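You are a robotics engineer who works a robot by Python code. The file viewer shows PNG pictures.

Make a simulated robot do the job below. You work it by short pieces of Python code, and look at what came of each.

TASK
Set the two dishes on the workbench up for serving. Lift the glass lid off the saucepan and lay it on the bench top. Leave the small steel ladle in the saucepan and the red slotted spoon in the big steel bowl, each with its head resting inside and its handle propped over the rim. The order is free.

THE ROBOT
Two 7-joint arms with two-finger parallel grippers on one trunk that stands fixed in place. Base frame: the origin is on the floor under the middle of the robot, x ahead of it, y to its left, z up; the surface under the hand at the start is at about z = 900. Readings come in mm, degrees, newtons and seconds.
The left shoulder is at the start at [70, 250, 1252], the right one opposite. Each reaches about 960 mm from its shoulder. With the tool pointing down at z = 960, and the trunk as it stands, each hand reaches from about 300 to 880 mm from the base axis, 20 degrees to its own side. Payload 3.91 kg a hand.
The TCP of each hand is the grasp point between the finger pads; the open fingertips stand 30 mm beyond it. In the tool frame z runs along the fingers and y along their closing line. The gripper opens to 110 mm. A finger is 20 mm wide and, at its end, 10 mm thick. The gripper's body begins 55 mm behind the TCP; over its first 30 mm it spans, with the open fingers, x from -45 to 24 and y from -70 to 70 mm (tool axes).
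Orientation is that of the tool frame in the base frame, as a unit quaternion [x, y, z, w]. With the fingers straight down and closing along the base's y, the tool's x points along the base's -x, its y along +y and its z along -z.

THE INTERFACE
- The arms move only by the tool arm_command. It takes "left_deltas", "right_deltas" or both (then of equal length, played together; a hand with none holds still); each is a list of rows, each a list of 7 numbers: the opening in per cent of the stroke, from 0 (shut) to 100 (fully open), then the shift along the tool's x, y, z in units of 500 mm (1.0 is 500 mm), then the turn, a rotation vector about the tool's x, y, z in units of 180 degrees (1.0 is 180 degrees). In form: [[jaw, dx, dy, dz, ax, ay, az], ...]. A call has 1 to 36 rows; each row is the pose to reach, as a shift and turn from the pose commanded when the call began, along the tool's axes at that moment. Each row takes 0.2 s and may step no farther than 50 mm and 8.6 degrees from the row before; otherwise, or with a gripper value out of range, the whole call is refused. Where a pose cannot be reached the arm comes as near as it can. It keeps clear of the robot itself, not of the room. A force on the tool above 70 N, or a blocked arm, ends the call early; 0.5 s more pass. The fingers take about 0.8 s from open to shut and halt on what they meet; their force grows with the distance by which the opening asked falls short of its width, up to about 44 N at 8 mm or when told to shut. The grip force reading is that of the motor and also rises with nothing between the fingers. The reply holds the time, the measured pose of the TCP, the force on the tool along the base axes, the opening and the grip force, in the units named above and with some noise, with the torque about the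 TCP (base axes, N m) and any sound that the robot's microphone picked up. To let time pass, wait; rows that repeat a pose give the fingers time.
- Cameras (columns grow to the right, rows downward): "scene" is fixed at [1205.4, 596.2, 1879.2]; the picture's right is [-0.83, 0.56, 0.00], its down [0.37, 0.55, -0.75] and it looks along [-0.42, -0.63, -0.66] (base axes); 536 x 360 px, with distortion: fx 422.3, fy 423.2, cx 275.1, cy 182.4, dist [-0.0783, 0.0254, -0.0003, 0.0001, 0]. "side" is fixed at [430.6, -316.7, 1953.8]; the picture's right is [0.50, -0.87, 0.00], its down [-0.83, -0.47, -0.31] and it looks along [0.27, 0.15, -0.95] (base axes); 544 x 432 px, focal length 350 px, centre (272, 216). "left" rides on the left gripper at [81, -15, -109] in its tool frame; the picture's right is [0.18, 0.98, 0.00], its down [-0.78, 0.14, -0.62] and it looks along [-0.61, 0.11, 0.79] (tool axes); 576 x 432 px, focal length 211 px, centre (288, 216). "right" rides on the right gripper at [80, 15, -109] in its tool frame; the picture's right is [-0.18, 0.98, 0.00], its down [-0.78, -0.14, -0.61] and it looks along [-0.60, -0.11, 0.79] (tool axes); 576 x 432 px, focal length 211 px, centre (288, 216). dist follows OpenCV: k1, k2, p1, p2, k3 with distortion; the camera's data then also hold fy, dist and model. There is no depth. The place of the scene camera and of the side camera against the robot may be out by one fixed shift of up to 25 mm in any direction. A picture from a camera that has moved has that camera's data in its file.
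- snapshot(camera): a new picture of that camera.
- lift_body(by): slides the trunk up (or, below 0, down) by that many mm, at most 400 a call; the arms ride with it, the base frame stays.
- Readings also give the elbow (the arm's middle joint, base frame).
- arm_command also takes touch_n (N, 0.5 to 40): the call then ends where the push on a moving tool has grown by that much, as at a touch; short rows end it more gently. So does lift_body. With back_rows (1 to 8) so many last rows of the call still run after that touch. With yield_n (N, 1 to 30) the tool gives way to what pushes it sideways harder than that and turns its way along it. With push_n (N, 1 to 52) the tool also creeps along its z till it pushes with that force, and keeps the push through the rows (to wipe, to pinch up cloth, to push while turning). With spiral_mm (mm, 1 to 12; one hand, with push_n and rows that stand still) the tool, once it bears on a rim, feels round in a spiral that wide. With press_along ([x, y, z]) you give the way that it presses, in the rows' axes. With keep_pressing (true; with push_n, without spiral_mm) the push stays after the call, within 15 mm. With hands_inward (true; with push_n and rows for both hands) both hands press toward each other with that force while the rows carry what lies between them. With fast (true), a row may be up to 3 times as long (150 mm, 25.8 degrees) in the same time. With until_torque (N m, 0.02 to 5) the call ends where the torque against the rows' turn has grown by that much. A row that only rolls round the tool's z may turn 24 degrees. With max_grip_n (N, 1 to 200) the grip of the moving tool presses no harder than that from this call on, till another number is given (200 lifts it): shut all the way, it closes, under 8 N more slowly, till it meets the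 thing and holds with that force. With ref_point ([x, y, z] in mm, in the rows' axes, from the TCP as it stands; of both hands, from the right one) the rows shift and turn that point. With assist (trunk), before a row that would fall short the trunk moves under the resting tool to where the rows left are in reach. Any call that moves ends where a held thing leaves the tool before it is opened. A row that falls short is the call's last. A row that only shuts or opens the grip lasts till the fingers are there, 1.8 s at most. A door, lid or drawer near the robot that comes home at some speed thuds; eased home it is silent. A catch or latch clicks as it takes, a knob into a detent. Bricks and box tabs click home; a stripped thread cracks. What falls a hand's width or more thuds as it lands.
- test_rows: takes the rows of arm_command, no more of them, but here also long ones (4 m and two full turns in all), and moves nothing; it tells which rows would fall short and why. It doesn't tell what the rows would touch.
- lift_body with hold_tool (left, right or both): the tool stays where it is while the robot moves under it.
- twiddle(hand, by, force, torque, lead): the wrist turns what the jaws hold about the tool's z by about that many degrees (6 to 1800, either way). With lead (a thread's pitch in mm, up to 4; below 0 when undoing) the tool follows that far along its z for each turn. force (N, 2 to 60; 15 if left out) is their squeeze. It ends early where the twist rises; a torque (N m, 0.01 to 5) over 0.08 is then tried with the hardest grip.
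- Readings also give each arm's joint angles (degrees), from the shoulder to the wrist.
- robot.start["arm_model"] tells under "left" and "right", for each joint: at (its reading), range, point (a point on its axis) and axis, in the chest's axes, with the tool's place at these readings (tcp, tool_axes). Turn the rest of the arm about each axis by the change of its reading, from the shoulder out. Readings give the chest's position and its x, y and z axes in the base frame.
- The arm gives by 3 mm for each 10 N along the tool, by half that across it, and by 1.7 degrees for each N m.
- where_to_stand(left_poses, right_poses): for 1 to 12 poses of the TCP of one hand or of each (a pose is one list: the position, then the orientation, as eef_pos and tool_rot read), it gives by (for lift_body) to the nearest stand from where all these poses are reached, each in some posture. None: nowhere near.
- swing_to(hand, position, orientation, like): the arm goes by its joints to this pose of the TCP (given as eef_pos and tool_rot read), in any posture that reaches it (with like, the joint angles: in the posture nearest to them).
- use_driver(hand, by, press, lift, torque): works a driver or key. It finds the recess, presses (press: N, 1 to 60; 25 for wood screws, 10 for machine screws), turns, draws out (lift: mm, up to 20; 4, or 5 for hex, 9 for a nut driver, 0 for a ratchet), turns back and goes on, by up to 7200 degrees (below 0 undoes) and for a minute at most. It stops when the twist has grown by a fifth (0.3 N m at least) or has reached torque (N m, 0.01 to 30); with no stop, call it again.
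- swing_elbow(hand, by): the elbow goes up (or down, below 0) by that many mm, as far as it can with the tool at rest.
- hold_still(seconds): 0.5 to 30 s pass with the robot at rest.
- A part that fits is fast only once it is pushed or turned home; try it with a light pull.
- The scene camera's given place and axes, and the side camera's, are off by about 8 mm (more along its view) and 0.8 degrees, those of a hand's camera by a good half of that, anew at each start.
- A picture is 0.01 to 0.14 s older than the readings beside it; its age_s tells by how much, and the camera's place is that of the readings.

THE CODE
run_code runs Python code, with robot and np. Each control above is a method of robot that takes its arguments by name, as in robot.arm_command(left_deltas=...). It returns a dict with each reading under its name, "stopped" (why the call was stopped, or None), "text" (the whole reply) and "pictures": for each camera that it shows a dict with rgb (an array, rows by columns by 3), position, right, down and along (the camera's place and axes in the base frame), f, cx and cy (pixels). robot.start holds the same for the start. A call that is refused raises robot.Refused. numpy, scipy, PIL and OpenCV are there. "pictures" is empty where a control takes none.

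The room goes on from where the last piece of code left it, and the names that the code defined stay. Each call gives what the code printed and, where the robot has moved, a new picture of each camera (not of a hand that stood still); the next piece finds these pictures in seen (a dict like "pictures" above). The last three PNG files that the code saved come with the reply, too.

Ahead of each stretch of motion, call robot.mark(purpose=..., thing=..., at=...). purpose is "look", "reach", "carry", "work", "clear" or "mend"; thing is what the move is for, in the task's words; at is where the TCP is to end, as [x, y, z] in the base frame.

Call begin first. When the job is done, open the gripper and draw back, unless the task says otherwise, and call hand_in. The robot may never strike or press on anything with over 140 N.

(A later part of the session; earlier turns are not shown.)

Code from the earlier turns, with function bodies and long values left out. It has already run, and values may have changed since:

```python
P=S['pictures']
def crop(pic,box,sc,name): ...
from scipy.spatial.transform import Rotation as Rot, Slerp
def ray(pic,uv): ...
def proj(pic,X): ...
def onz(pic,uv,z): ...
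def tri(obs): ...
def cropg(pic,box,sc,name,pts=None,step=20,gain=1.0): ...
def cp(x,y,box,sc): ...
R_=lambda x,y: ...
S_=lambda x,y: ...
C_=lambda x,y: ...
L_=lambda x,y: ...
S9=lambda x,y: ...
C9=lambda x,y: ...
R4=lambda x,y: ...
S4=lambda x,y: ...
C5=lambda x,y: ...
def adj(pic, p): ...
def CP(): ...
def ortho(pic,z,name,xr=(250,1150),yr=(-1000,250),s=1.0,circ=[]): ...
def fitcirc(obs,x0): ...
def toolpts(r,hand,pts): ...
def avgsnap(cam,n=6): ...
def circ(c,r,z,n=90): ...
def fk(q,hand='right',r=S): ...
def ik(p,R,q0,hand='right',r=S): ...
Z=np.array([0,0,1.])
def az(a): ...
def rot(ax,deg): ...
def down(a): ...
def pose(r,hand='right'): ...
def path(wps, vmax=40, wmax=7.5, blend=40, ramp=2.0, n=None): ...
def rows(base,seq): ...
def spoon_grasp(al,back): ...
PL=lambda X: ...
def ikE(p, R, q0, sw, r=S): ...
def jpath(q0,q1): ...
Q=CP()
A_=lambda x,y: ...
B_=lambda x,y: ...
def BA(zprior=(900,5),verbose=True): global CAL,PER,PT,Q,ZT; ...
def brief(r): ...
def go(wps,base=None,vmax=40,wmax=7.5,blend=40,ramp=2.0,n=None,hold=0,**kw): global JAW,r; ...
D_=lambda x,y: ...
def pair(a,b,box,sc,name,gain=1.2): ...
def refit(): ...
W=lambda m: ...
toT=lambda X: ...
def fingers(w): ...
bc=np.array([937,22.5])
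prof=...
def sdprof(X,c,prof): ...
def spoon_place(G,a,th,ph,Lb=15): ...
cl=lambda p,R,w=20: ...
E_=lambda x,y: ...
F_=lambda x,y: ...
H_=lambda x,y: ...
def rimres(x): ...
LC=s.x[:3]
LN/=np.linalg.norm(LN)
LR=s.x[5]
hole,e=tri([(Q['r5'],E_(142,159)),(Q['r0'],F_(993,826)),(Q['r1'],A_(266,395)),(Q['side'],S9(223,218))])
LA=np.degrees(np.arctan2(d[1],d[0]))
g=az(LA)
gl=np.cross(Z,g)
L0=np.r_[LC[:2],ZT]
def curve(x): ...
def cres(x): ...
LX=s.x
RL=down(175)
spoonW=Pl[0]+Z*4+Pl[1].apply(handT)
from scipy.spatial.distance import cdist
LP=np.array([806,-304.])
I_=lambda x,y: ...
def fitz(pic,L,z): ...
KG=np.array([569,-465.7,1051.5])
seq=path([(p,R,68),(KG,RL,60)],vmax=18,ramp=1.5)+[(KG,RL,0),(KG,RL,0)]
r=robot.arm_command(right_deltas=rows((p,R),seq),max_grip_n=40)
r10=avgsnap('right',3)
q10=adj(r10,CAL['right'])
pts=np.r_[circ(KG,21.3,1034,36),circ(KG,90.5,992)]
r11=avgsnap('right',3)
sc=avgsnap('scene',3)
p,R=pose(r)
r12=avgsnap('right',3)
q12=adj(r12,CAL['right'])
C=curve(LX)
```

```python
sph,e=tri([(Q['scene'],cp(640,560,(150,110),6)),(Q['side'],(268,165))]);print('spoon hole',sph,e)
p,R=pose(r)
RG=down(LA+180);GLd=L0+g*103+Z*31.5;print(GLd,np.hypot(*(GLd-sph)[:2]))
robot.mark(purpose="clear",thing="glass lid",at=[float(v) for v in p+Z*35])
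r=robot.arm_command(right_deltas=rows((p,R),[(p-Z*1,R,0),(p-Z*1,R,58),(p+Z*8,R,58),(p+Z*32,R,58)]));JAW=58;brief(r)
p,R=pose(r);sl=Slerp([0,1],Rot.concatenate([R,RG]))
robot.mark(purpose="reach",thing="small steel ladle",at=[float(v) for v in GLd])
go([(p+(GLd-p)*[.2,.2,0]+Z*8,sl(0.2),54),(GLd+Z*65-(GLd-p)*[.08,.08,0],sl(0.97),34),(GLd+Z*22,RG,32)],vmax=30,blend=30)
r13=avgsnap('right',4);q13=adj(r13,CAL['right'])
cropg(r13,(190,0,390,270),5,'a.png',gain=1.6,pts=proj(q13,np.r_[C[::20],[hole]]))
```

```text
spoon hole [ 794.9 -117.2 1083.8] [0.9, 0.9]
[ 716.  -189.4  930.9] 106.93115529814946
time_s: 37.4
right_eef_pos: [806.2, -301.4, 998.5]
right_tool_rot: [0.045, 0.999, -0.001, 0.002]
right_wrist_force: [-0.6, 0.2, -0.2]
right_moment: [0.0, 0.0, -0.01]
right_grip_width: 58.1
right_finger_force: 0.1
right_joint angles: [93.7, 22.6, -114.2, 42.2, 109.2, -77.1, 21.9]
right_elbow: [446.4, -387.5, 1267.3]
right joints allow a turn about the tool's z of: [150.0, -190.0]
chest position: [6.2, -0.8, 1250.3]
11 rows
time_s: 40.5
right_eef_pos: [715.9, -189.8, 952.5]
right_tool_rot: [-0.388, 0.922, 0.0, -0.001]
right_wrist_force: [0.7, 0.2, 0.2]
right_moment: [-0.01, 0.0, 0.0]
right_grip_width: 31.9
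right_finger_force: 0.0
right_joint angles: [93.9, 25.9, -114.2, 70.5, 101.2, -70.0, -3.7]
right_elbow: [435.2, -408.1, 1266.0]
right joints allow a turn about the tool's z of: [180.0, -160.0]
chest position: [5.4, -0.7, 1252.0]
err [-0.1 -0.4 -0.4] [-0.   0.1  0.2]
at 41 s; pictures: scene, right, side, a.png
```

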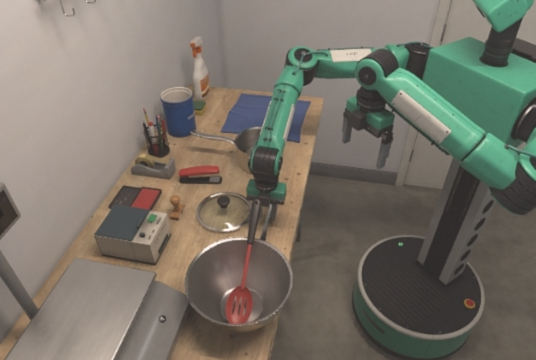

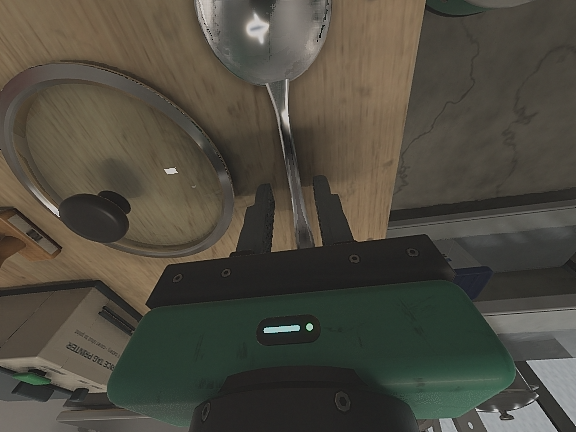

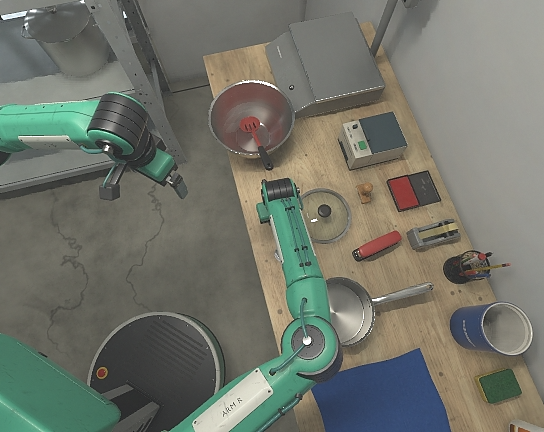

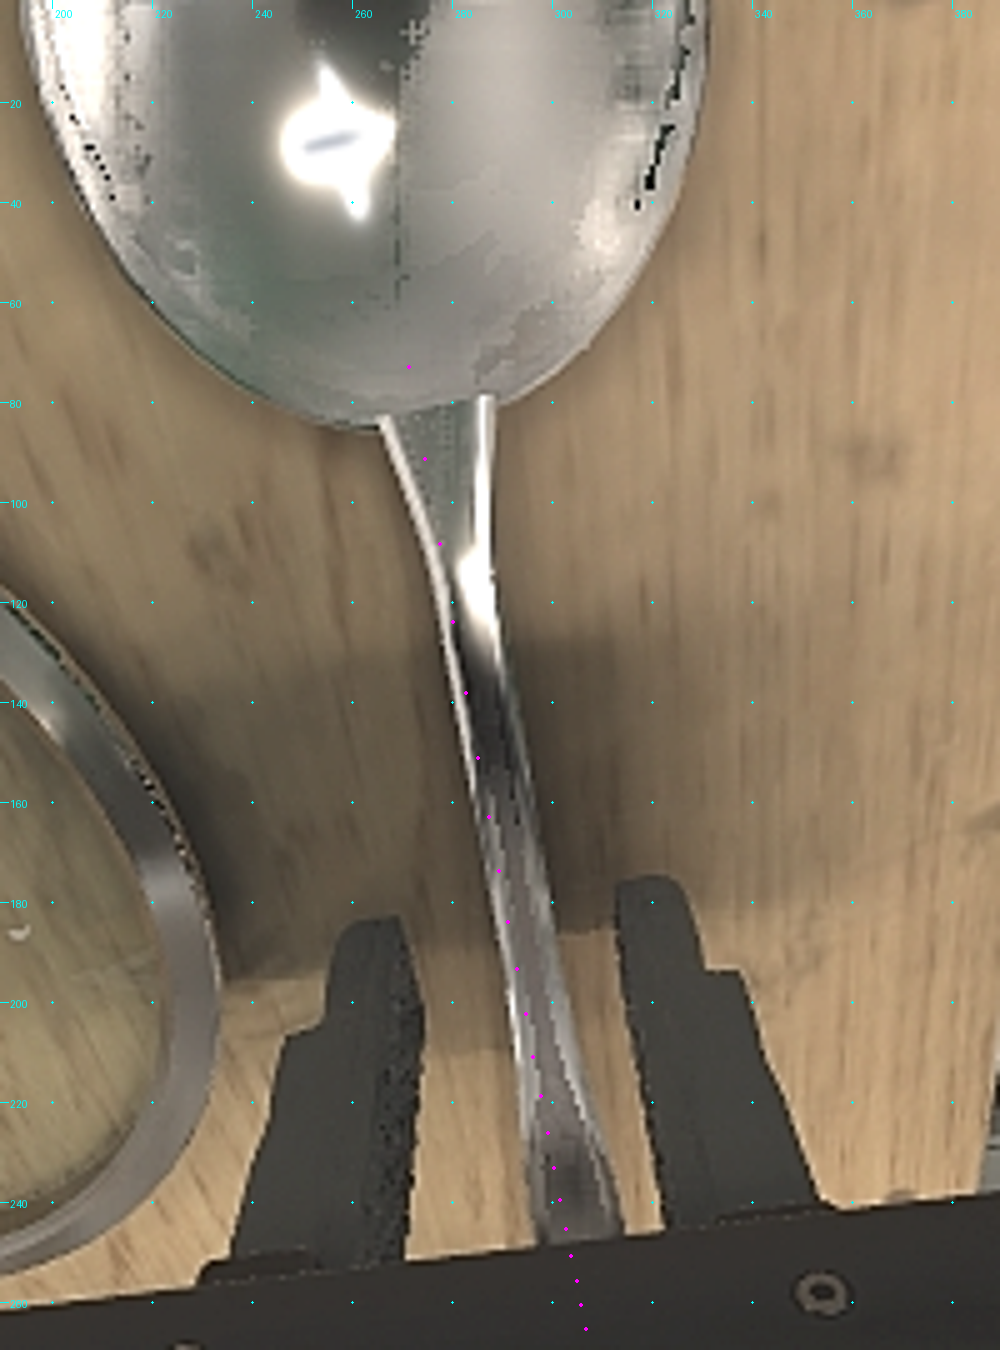

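```python
K_=lambda x,y:cp(x,y,(190,0),5);p,R=pose(r)
ys=[]
for a,b in(((379,418),(495,398)),((446,700),(510,690)),((487,920),(555,908)),((512,1080),(585,1068)),((535,1235),(624,1222))):
    A,B=[R.inv().apply(onz(q13,K_(*x),ZT+10.5)-p) for x in(a,b)];print(A,B,(A+B)/2);ys.append((A+B)[1]/2)
dy=np.mean(ys[1:4]);tg=p+R.apply([0,dy,0]);tg[2]=932.5
robot.mark(purpose="reach",thing="small steel ladle",at=[float(v) for v in tg])
seq=path([(p,R,32),(tg,R,28)],vmax=10,ramp=1.5)+[(tg,R,0),(tg,R,0)]
r=robot.arm_command(right_deltas=rows((p,R),seq),max_grip_n=32);JAW=0;brief(r);Gd=pose(r)
r14=avgsnap('right',4);q14=adj(r14,CAL['right'])
off=R.apply([0,dy,0])
t_=np.linspace(0,2*np.pi,48,endpoint=False);e1=np.cross(gl,LN);rimL=LC+off+LR*(np.outer(np.cos(t_),e1)+np.outer(np.sin(t_),gl))
cropg(r14,(170,0,390,270),4,'a.png',gain=1.6,pts=proj(q14,np.r_[C[::20]+off,rimL]))
```

```text
[73.  -4.3 42.7] [72.5 10.7 42.7] [72.7  3.2 42.7]
[36.5 -3.  42.6] [36.3  6.6 42.7] [36.4  1.8 42.7]
[-0.9 -3.5 42.6] [-0.7  8.2 42.6] [-0.8  2.3 42.6]
[-35.6  -4.9  42.5] [-35.2   9.1  42.5] [-35.4   2.1  42.5]
[-78.   -6.9  42.4] [-77.4  12.3  42.4] [-77.7   2.7  42.4]
time_s: 42.9
right_eef_pos: [714.2, -190.2, 931.5]
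right_tool_rot: [-0.388, 0.922, -0.001, -0.001]
right_wrist_force: [-0.8, 0.4, 0.3]
right_mean force: [-0.32, -0.2, 0.44]
right_moment: [-0.04, 0.03, -0.03]
right_grip_width: 8.7
right_finger_force: 31.0
right_joint angles: [93.0, 25.1, -116.0, 69.9, 101.4, -67.8, -3.6]
right_elbow: [437.2, -405.0, 1261.3]
right joints allow a turn about the tool's z of: [180.0, -160.0]
chest position: [6.0, -1.3, 1249.0]
at 43 s; pictures: scene, right, side, a.png
```

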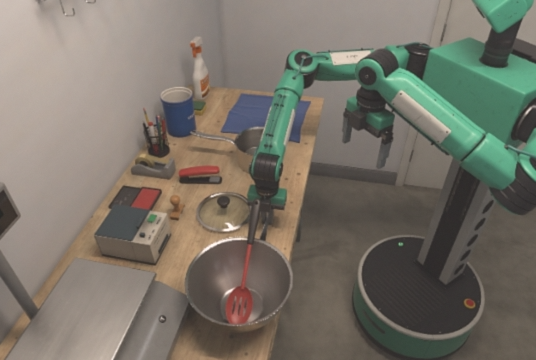

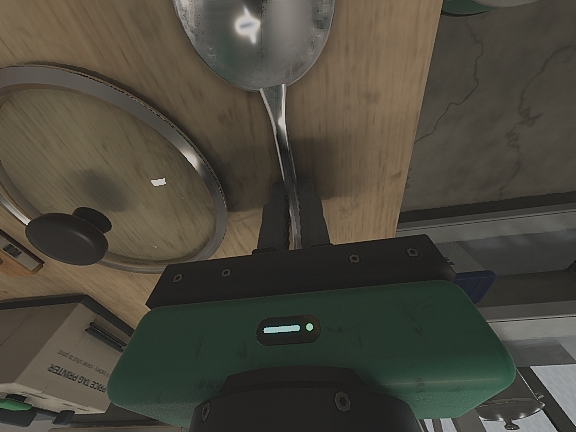

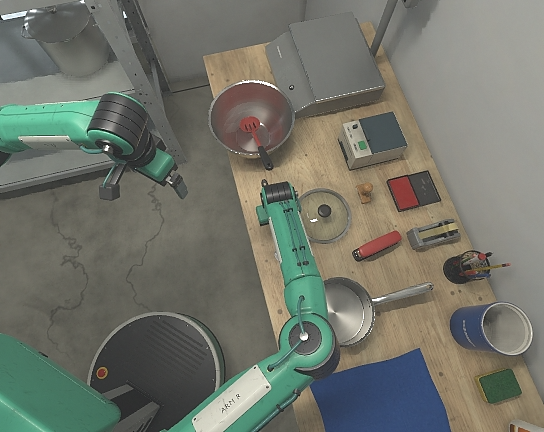

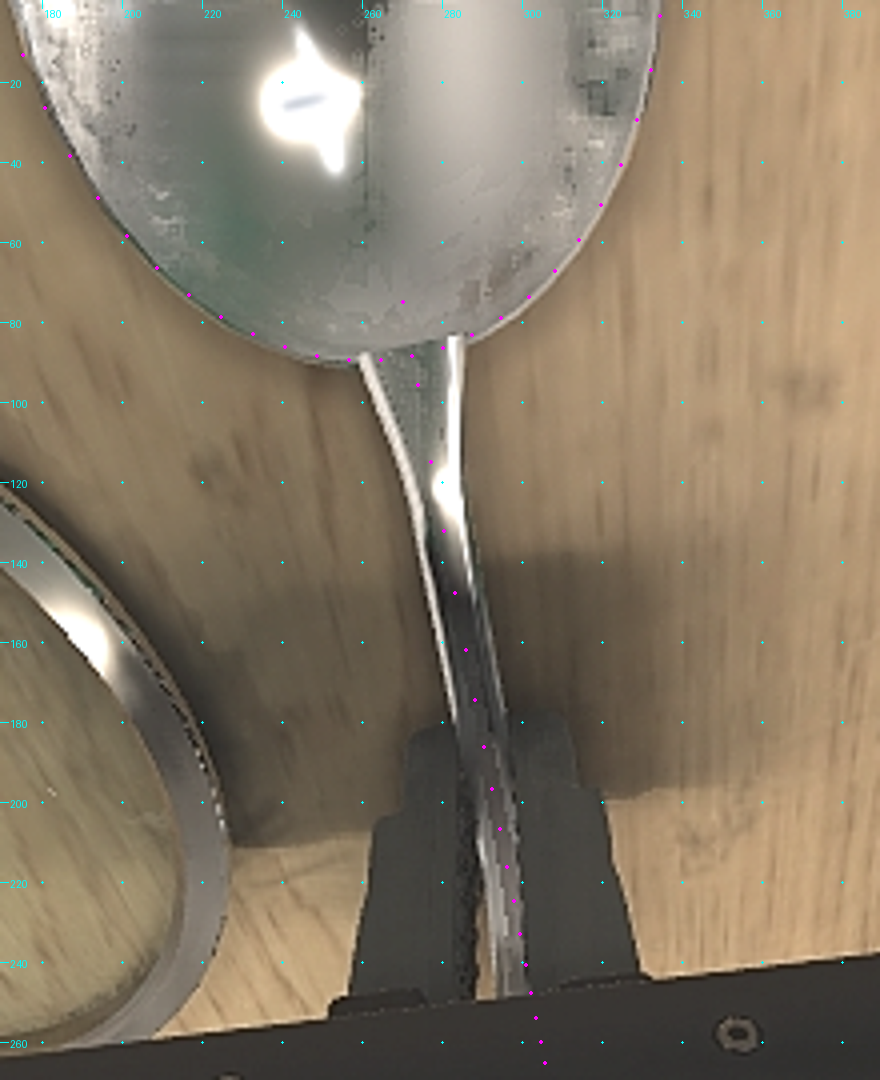

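```python
pc=np.array([566.5,-465.3])
sd=avgsnap('side',6)
pts=np.r_[circ(pc,82,989,60),circ(pc,88,989,60),circ(pc,78,906,60)]
cropg(sd,(295,265,390,360),10,'a.png',pts=proj(Q['side'],pts),step=10)
cropg(sc,(228,118,292,180),14,'b.png',pts=proj(Q['scene'],pts),step=10,gain=1.4)
fl=[I_(*a) for a in[(372,330),(323,480),(370,632),(470,713),(700,695),(790,580),(811,470),(757,322)]]
for z in(903,906,909):print(z,fitz(Q['r9'],fl,z))
print(tri([(Q['r9'],I_(566,525)),(q10,I_(561,562)),(Q['r0'],R_(1041,611)),(Q['side'],S_(330,265))]))
```

```text
903 [ 567.8 -465.1   82.7]
906 [ 567.  -464.9   81.9]
909 [ 566.1 -464.7   81. ]
(array([ 565.9, -465.3,  909.5]), [0.5, 1.4, 0.5, 1.8])
at 43 s; pictures: a.png, b.png
```

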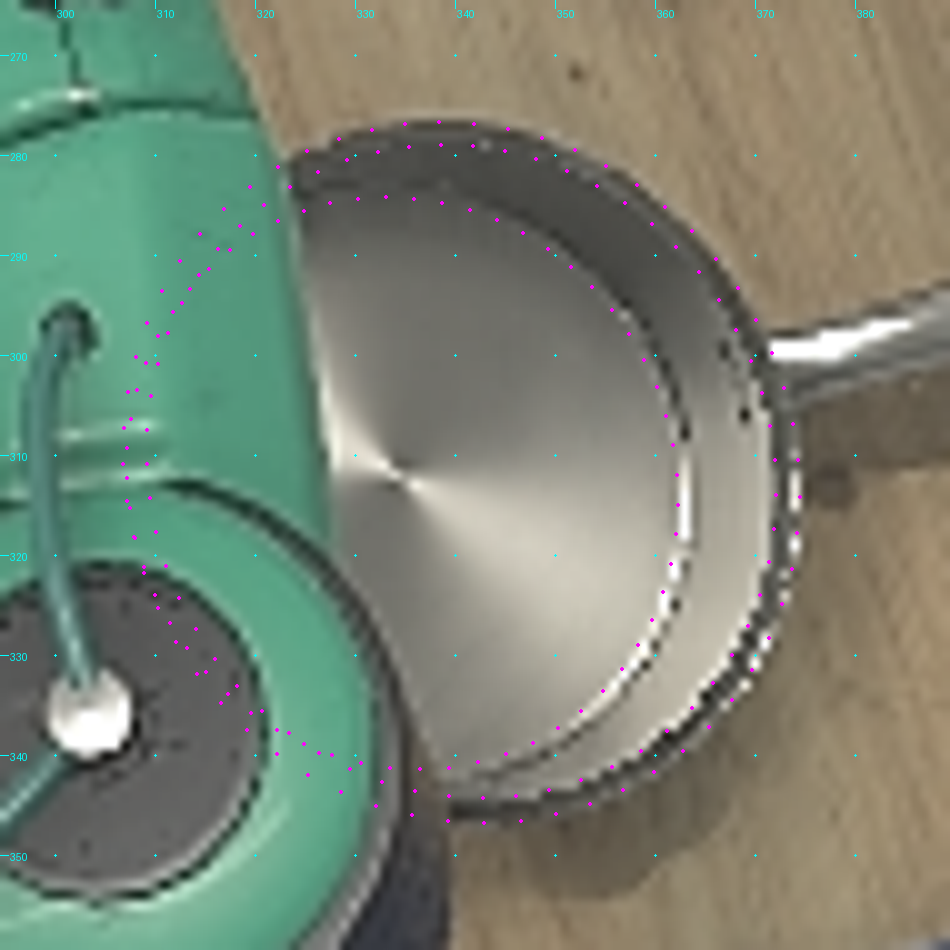

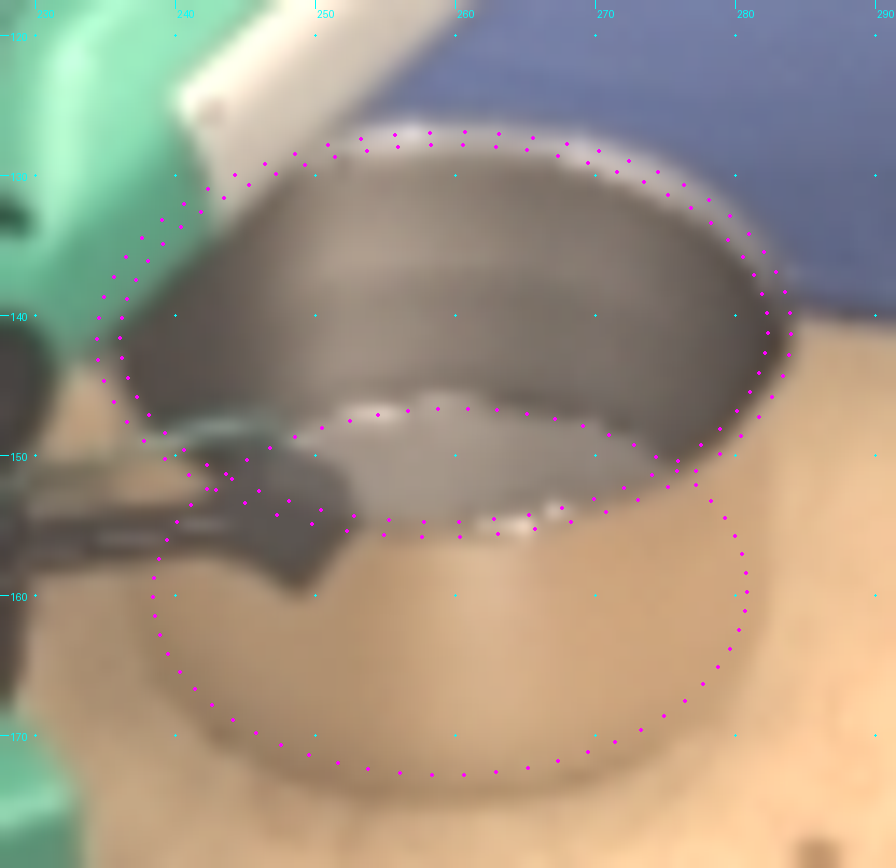

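```python
pprof=np.array([[0,908],[79,908],[81.5,911],[82,988],[83.5,990],[87.5,990],[89,988]])
toL=lambda X:Gd[1].inv().apply(X-Gd[0])
dep=20.3
cup=np.array([LC+off+LR*np.cos(b)*(np.cos(a)*e1+np.sin(a)*gl)-LN*dep*np.sin(b) for a in t_ for b in np.linspace(0,np.pi/2,14)]);print('cup low',cup[:,2].min())
cupT=toL(cup);hdlT=toL(C[::2]+off-Z*1.2)
camT=np.array([[x,y,z] for x in(68,106) for y in(-3,15,35) for z in(-98,-135)],float)
bodyT=np.array([[x,y,z] for x in(-24,24) for y in(-62,0,62) for z in(-55,-95)]+[[-45,y,z] for y in(-18,18) for z in(-55,-90)],float)
def ladle_place(a,th,rc):
    R=rot(Z,a-(LA+180))*rot(gl,-th)*Gd[1];c=R.apply(toL(LC+off))
    p=np.r_[pc,0]+az(a)*rc-c;p[2]=908-R.apply(cupT)[:,2].min();return p,R
cl2=lambda p,R,w=9:[sdprof(p+R.apply(m),pc,pprof) for m in(cupT,hdlT,fingers(w),camT,bodyT)]
for th in(30,31,32,33,34):
    X=ladle_place(232,th,44);print(th,X[0],cl2(*X,30))
PlL=ladle_place(232,32.5,44)
p,R=pose(r);sl=Slerp([0,1],Rot.concatenate([R,PlL[1]]))
wps=[(p+Z*55-g*8,R,0),(p+Z*145+[-45,-95,0],sl(0.15),0),(PlL[0]+Z*100-az(232)*42,sl(0.55),0),(PlL[0]+Z*50-az(232)*20,sl(0.92),0),(PlL[0]+Z*14-az(232)*7,PlL[1],0)]
seq=path([(p,R,0)]+wps,vmax=30,blend=45)
for a,b,_ in seq:print(a,cl2(a,b),round(cdist(a+b.apply(np.r_[hdlT,bodyT]),spoonW).min()),sdprof(a+b.apply(hdlT),bc,prof))
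print(robot.test_rows(right_deltas=rows((p,R),seq+[(*PlL,0)]))['text'])
```

```text
cup low 899.3835883703885
30 [ 591.5 -435.5  987.4] [0.0, -3.9, 13.9, 33.0, 38.6]
31 [ 590.9 -436.3  988.9] [0.0, -2.0, 14.6, 32.9, 39.1]
32 [ 590.2 -437.1  990.4] [0.0, 0.3, 15.2, 32.8, 39.5]
33 [ 589.6 -438.   991.9] [0.0, 2.6, 15.9, 32.9, 39.9]
34 [ 588.9 -438.9  993.5] [0.0, 5.2, 16.7, 33.0, 40.3]
[ 713.5 -191.   938.8] [102.5, 158.2, 214.5, 131.1, 187.3] 74 70.5
[ 711.2 -193.4  960.5] [96.2, 154.9, 207.4, 138.0, 185.9] 63 61.7
[ 706.6 -201.   987.1] [83.4, 141.0, 196.6, 145.8, 183.0] 65 59.7
[ 698.8 -218.  1008.8] [66.1, 120.5, 178.4, 146.2, 173.3] 72 67.2
[ 690.1 -237.9 1028.8] [51.8, 100.1, 158.0, 148.8, 164.6] 63 75.1
[ 681.3 -257.8 1048.9] [46.0, 84.4, 140.1, 156.9, 160.6] 56 93.1
[ 672.2 -278.3 1067.6] [47.5, 74.8, 125.2, 168.1, 160.2] 53 116.9
[ 661.6 -302.1 1078. ] [46.5, 64.3, 108.3, 173.2, 155.2] 66 144.8
[ 649.7 -328.7 1081.9] [45.1, 56.2, 89.1, 171.5, 147.6] 91 174.6
[ 637.7 -355.5 1085.2] [51.5, 59.0, 74.4, 170.7, 144.0] 120 205.0
[ 625.8 -382.1 1088.1] [64.6, 68.2, 67.6, 167.7, 144.4] 149 235.6
[ 615.2 -403.5 1082. ] [56.4, 66.7, 60.4, 150.6, 136.3] 174 260.3
[ 607.3 -415.4 1059.6] [29.5, 48.4, 40.6, 113.2, 110.5] 189 274.5
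[ 600.4 -424.1 1032.5] [18.9, 28.1, 21.1, 74.5, 80.8] 203 285.0
[ 595.7 -430.1 1012. ] [13.3, 14.2, 10.8, 50.1, 59.7] 212 291.3
[ 594.2 -432.1 1005.2] [11.4, 9.8, 12.3, 42.8, 52.8] 216 293.4
every row is in reach
at 43 s; pictures: scene, side
```

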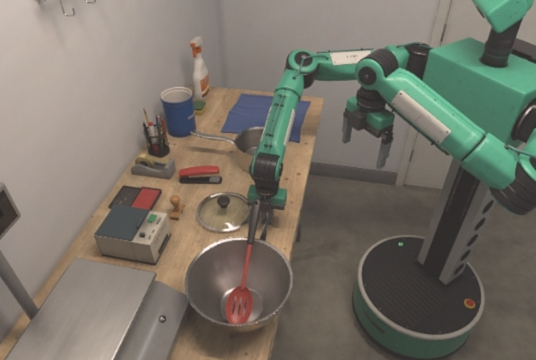

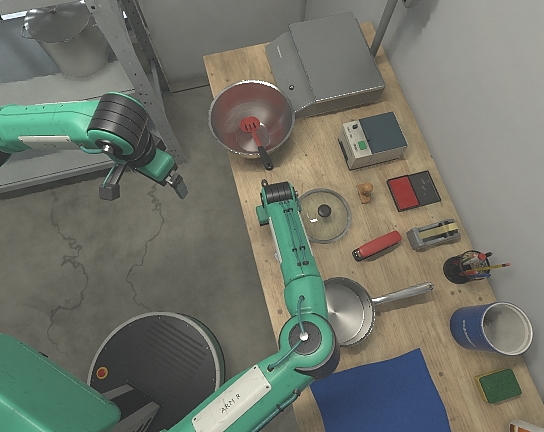

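```python
robot.mark(purpose="carry",thing="small steel ladle",at=[float(v) for v in PlL[0]])
go(wps,vmax=30,blend=45,ramp=3)
r15=avgsnap('right',4);q15=adj(r15,CAL['right'])
pts=np.r_[circ(pc,82,989,60),circ(pc,80,908,60),toolpts(r,'right',np.r_[toL(rimL),hdlT[::10]])]
cropg(r15,(90,0,490,270),3,'a.png',gain=1.6,pts=proj(q15,pts))
sc=avgsnap('scene',4);cropg(sc,(205,90,305,190),9,'b.png',pts=proj(Q['scene'],toolpts(r,'right',hdlT[::10])),gain=1.3)
sd=avgsnap('side',4);cropg(sd,(280,230,400,360),7,'c.png',pts=proj(Q['side'],toolpts(r,'right',hdlT[::10])))
print(cl2(*pose(r)))
```

```text
17 rows
time_s: 44.9
right_eef_pos: [678.8, -265.1, 1053.8]
right_tool_rot: [-0.396, 0.918, 0.016, 0.029]
right_wrist_force: [-0.3, -0.5, -0.9]
right_moment: [-0.01, 0.01, 0.01]
right_grip_width: 0.0
right_finger_force: 21.9
right_joint angles: [104.9, 40.4, -113.8, 84.8, 103.4, -73.4, -6.0]
right_elbow: [380.4, -493.5, 1322.9]
right joints allow a turn about the tool's z of: [190.0, -160.0]
chest position: [5.9, -1.4, 1250.9]
stopped in row 7 (right hand): the held thing left the tool; the commanded pose is now the measured one
err [ 84.6 167.   48.6] [-21.4  19.   -5.3]
[44.0, 79.4, 134.3, 158.4, 158.8]
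at 45 s; pictures: scene, right, side, a.png, b.png, c.png
```

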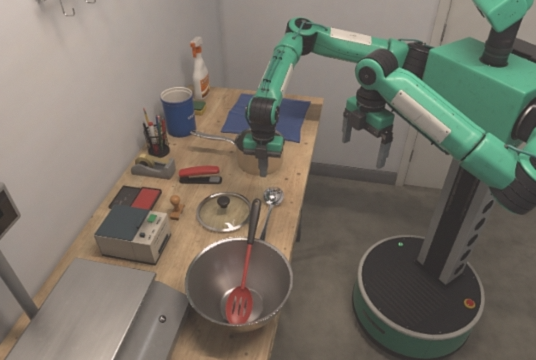

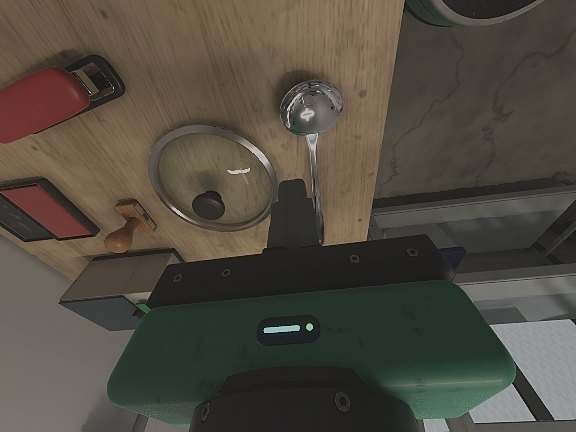

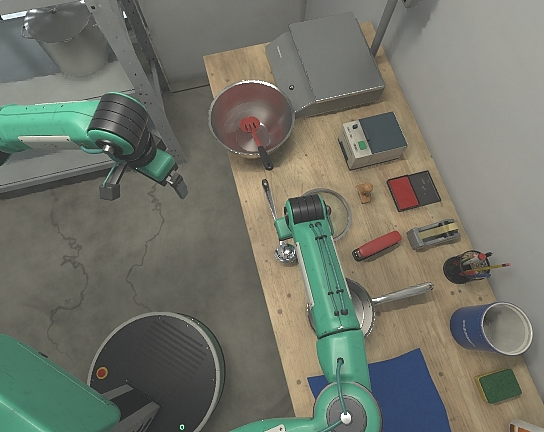

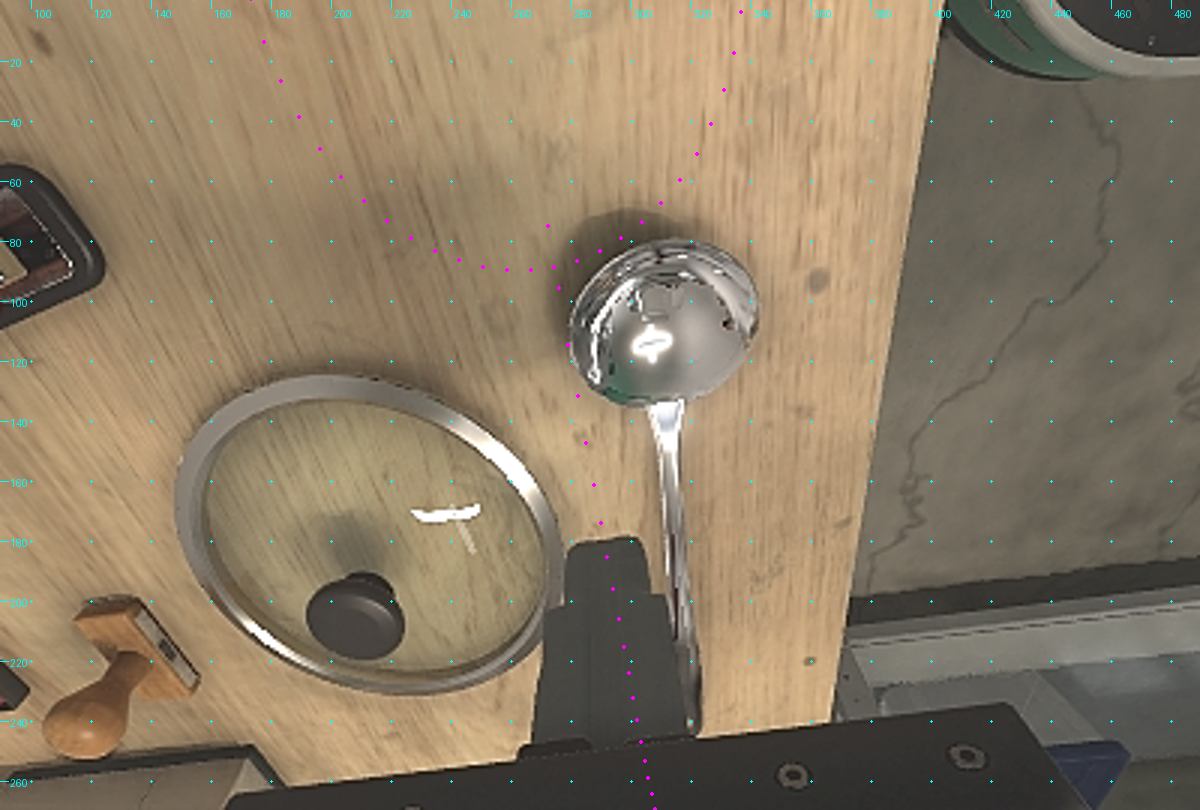

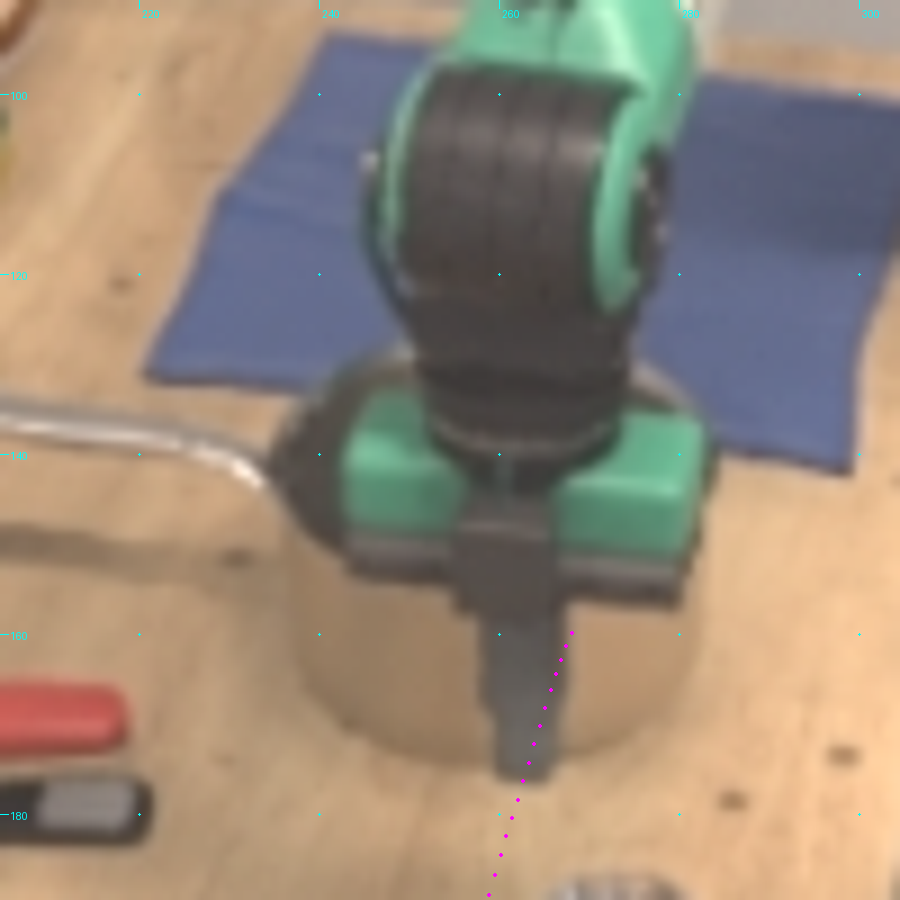

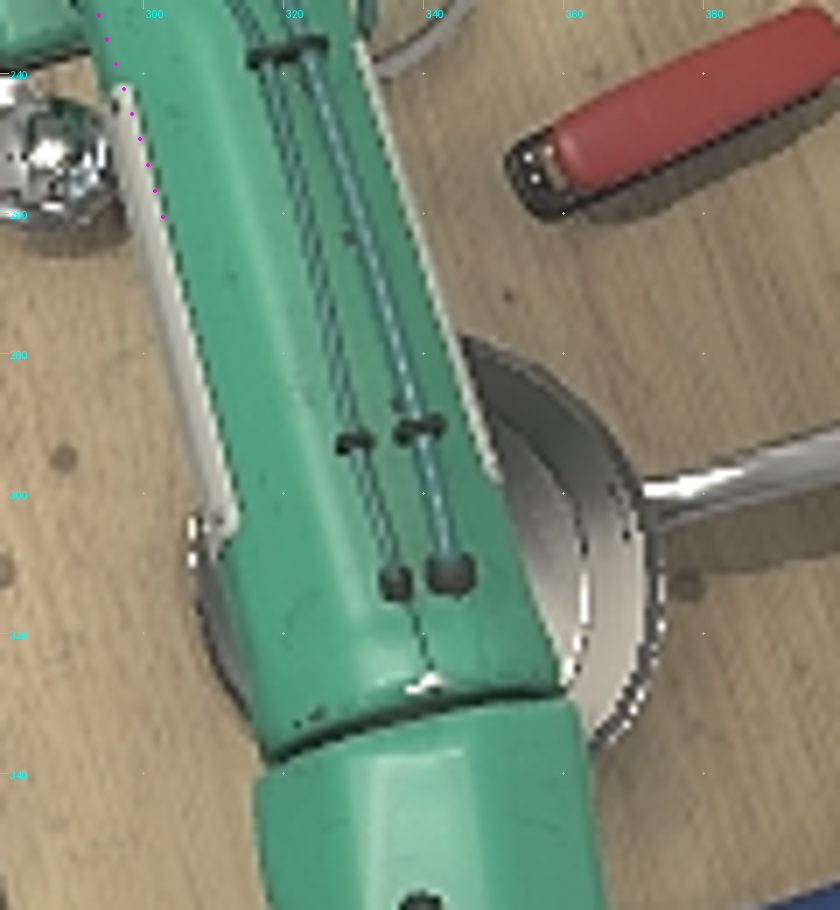

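```python
print(r['text']);print(set(x[0] for x in rows((p,R),seq)))
cropg(r15,(255,65,375,255),7,'a.png',gain=1.6,pts=proj(q15,np.r_[C[::20]+off,rimL,[PT['K3'],PT['K4']]]),step=10)
sd=avgsnap('side',6);sc=avgsnap('scene',6)
pair(P['side'],sd,(245,170,315,275),9,'b.png');l1=avgsnap('left',6)
pair(P['left'],l1,(110,75,250,205),5,'c.png')
```

```text
time_s: 44.9
left_eef_pos: [577.9, 25.1, 1276.9]
left_tool_rot: [0.0, 1.0, 0.001, -0.001]
left_wrist_force: [0.4, 0.3, 0.1]
left_moment: [0.02, 0.03, 0.0]
left_grip_width: 109.8
left_finger_force: 0.1
left_joint angles: [100.3, 16.5, -71.3, 85.9, -81.1, 112.1, -107.2]
left_elbow: [449.2, 346.6, 1328.2]
right_eef_pos: [678.8, -265.1, 1053.8]
right_tool_rot: [-0.396, 0.918, 0.016, 0.029]
right_wrist_force: [-0.3, -0.5, -0.9]
right_moment: [-0.01, 0.01, 0.01]
right_grip_width: 0.0
right_finger_force: 21.9
right_joint angles: [104.9, 40.4, -113.8, 84.8, 103.4, -73.4, -6.0]
right_elbow: [380.4, -493.5, 1322.9]
right joints allow a turn about the tool's z of: [190.0, -160.0]
trunk travel left (down, up): [-686.0, 254.0]
chest position: [5.9, -1.4, 1250.9]
chest axes: [[1.0, 0.0001, -0.0049], [-0.0001, 1.0, 0.0006], [0.0049, -0.0006, 1.0]]
stopped in row 7 (right hand): the held thing left the tool; the commanded pose is now the measured one
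{0.0}
at 45 s; pictures: a.png, b.png, c.png
```

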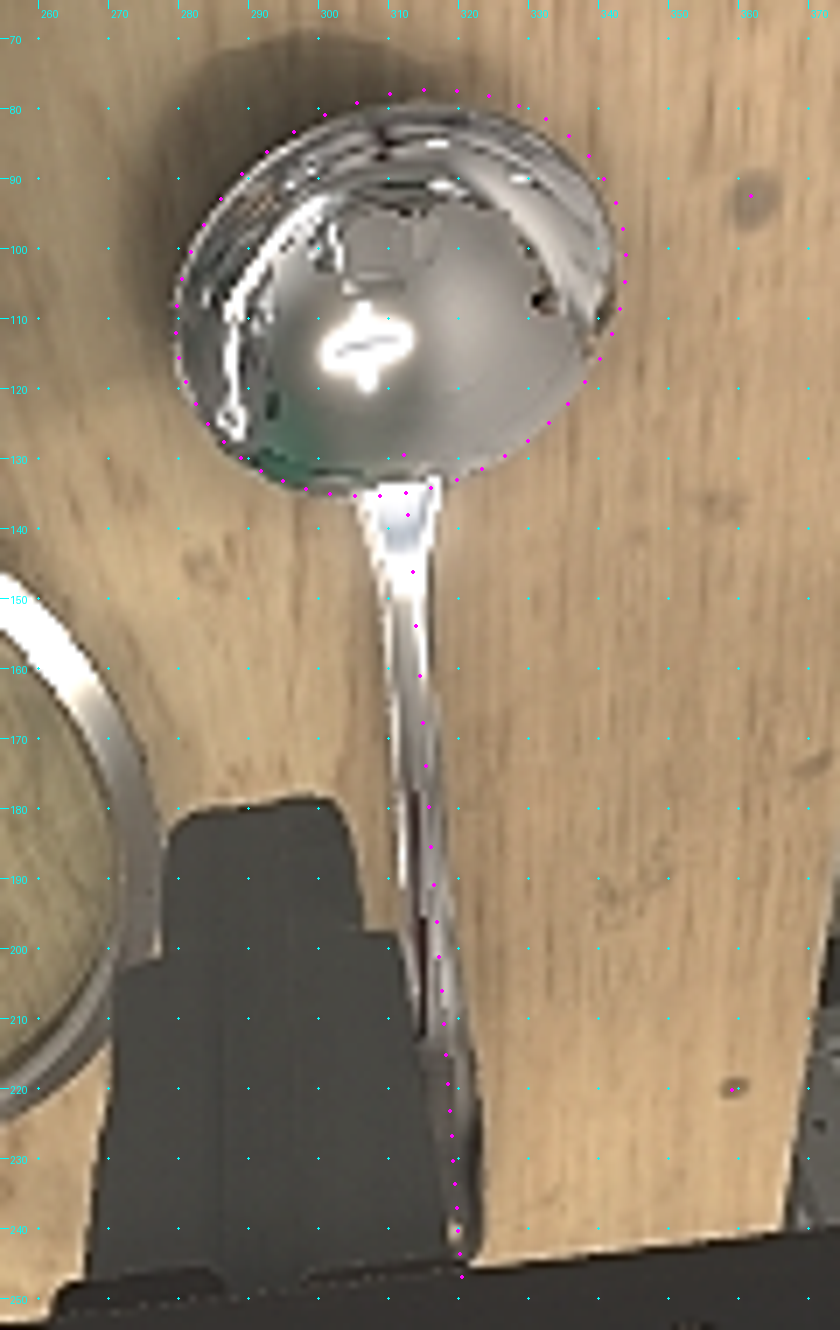

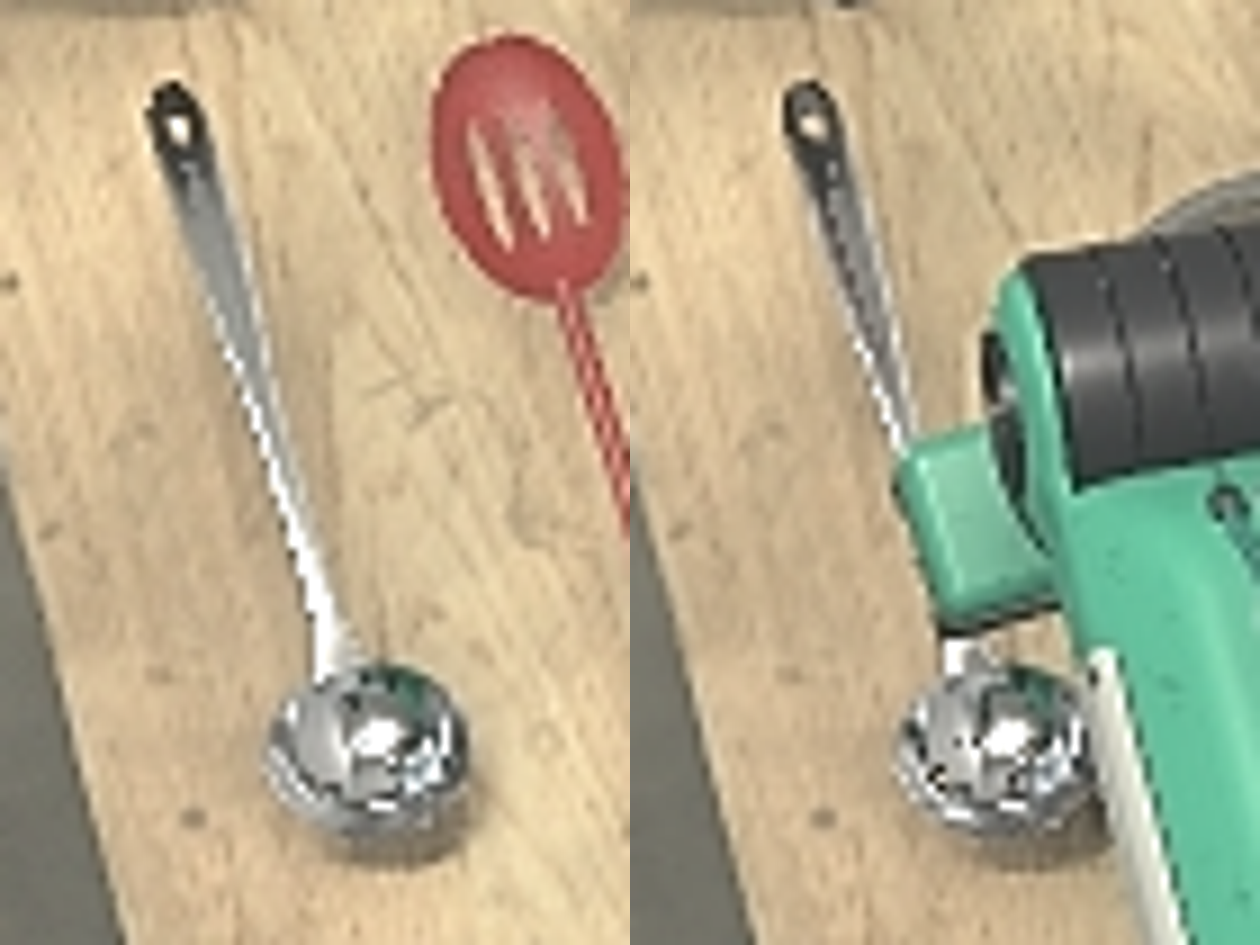

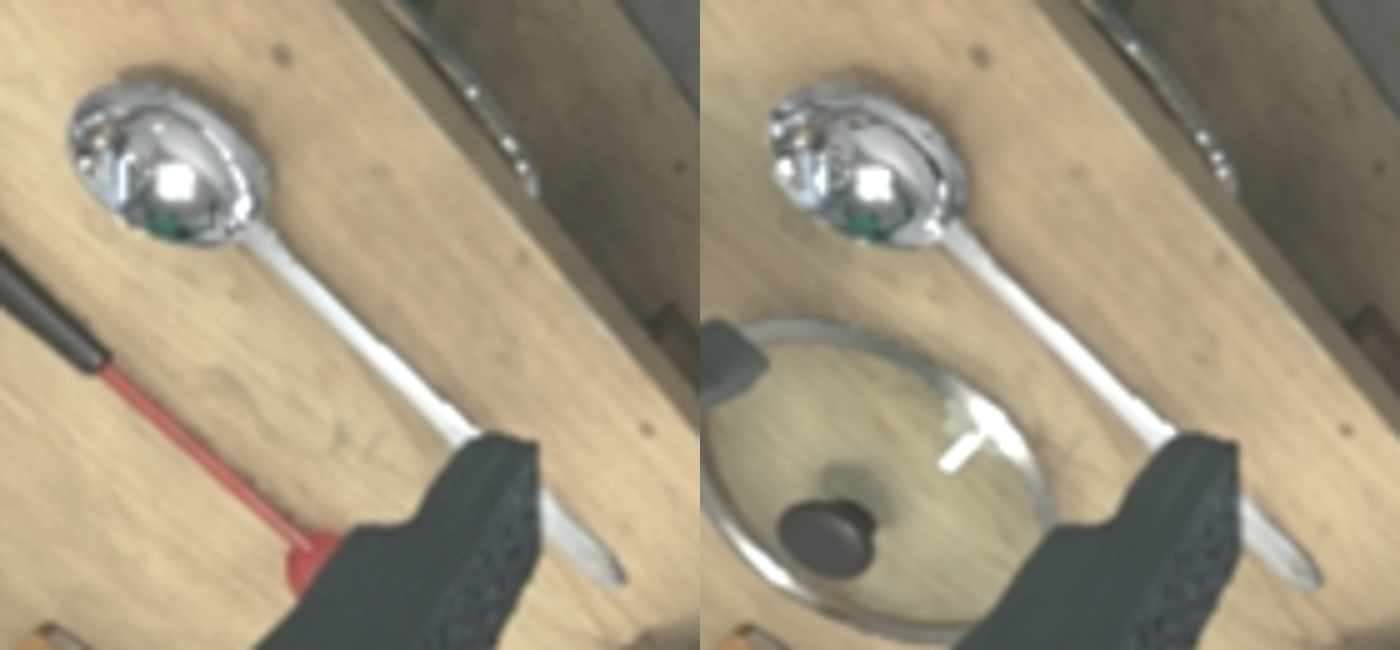

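```python
p,R=pose(r)
# handle line now, from the last picture
M_=lambda x,y:cp(x,y,(255,65),7)
for a,z in(((401,490),10),((410,660),12),((421,860),10),((441,1000),8),((456,1231),1.5)):
    X=onz(q15,M_(*a),ZT+z);print((X-L0)@g,(X-L0)@gl)
print('last grip',(Gd[0]-L0)@g,(Gd[0]-L0)@gl)
RG=down(LA+180-0.3);tg=L0+g*97+gl*1.0;tg[2]=931.8
sl=Slerp([0,1],Rot.concatenate([R,RG]))
robot.mark(purpose="mend",thing="small steel ladle",at=[float(v) for v in tg])
go([(tg+Z*55-g*4,sl(0.95),32),(tg,RG,30)],vmax=25,blend=30,ramp=2.5,max_grip_n=200)
r16=avgsnap('right',6);q16=adj(r16,CAL['right'])
cropg(r16,(230,120,350,255),9,'a.png',gain=2.2,step=10)
cropg(r14,(230,120,350,255),9,'b.png',gain=2.2,step=10)
l2=avgsnap('left',6);cropg(l2,(130,90,240,190),9,'c.png',gain=1.3,step=10)
```

```text
30.71095814753687 1.3017953322915428
61.55050767388747 0.36569820617392007
107.62121289153878 -0.5272174241419108
147.57570990452922 1.4688117737541024
233.91458451768824 1.143608977322694
last grip 101.16293319549325 0.692079366238533
9 rows
time_s: 47.2
right_eef_pos: [708.6, -192.5, 931.9]
right_tool_rot: [-0.383, 0.924, 0.002, 0.002]
right_wrist_force: [1.3, -0.2, -0.5]
right_moment: [-0.01, -0.04, -0.02]
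right_grip_width: 31.1
right_finger_force: 0.0
right_joint angles: [92.6, 26.3, -115.1, 71.3, 100.4, -67.7, -2.5]
right_elbow: [437.4, -409.5, 1258.4]
right joints allow a turn about the tool's z of: [180.0, -170.0]
chest position: [5.7, -1.4, 1250.8]
err [-2.5  0.4  0.1] [ 0.3 -0.1 -0.1]
at 47 s; pictures: scene, right, side, a.png, b.png, c.png
```

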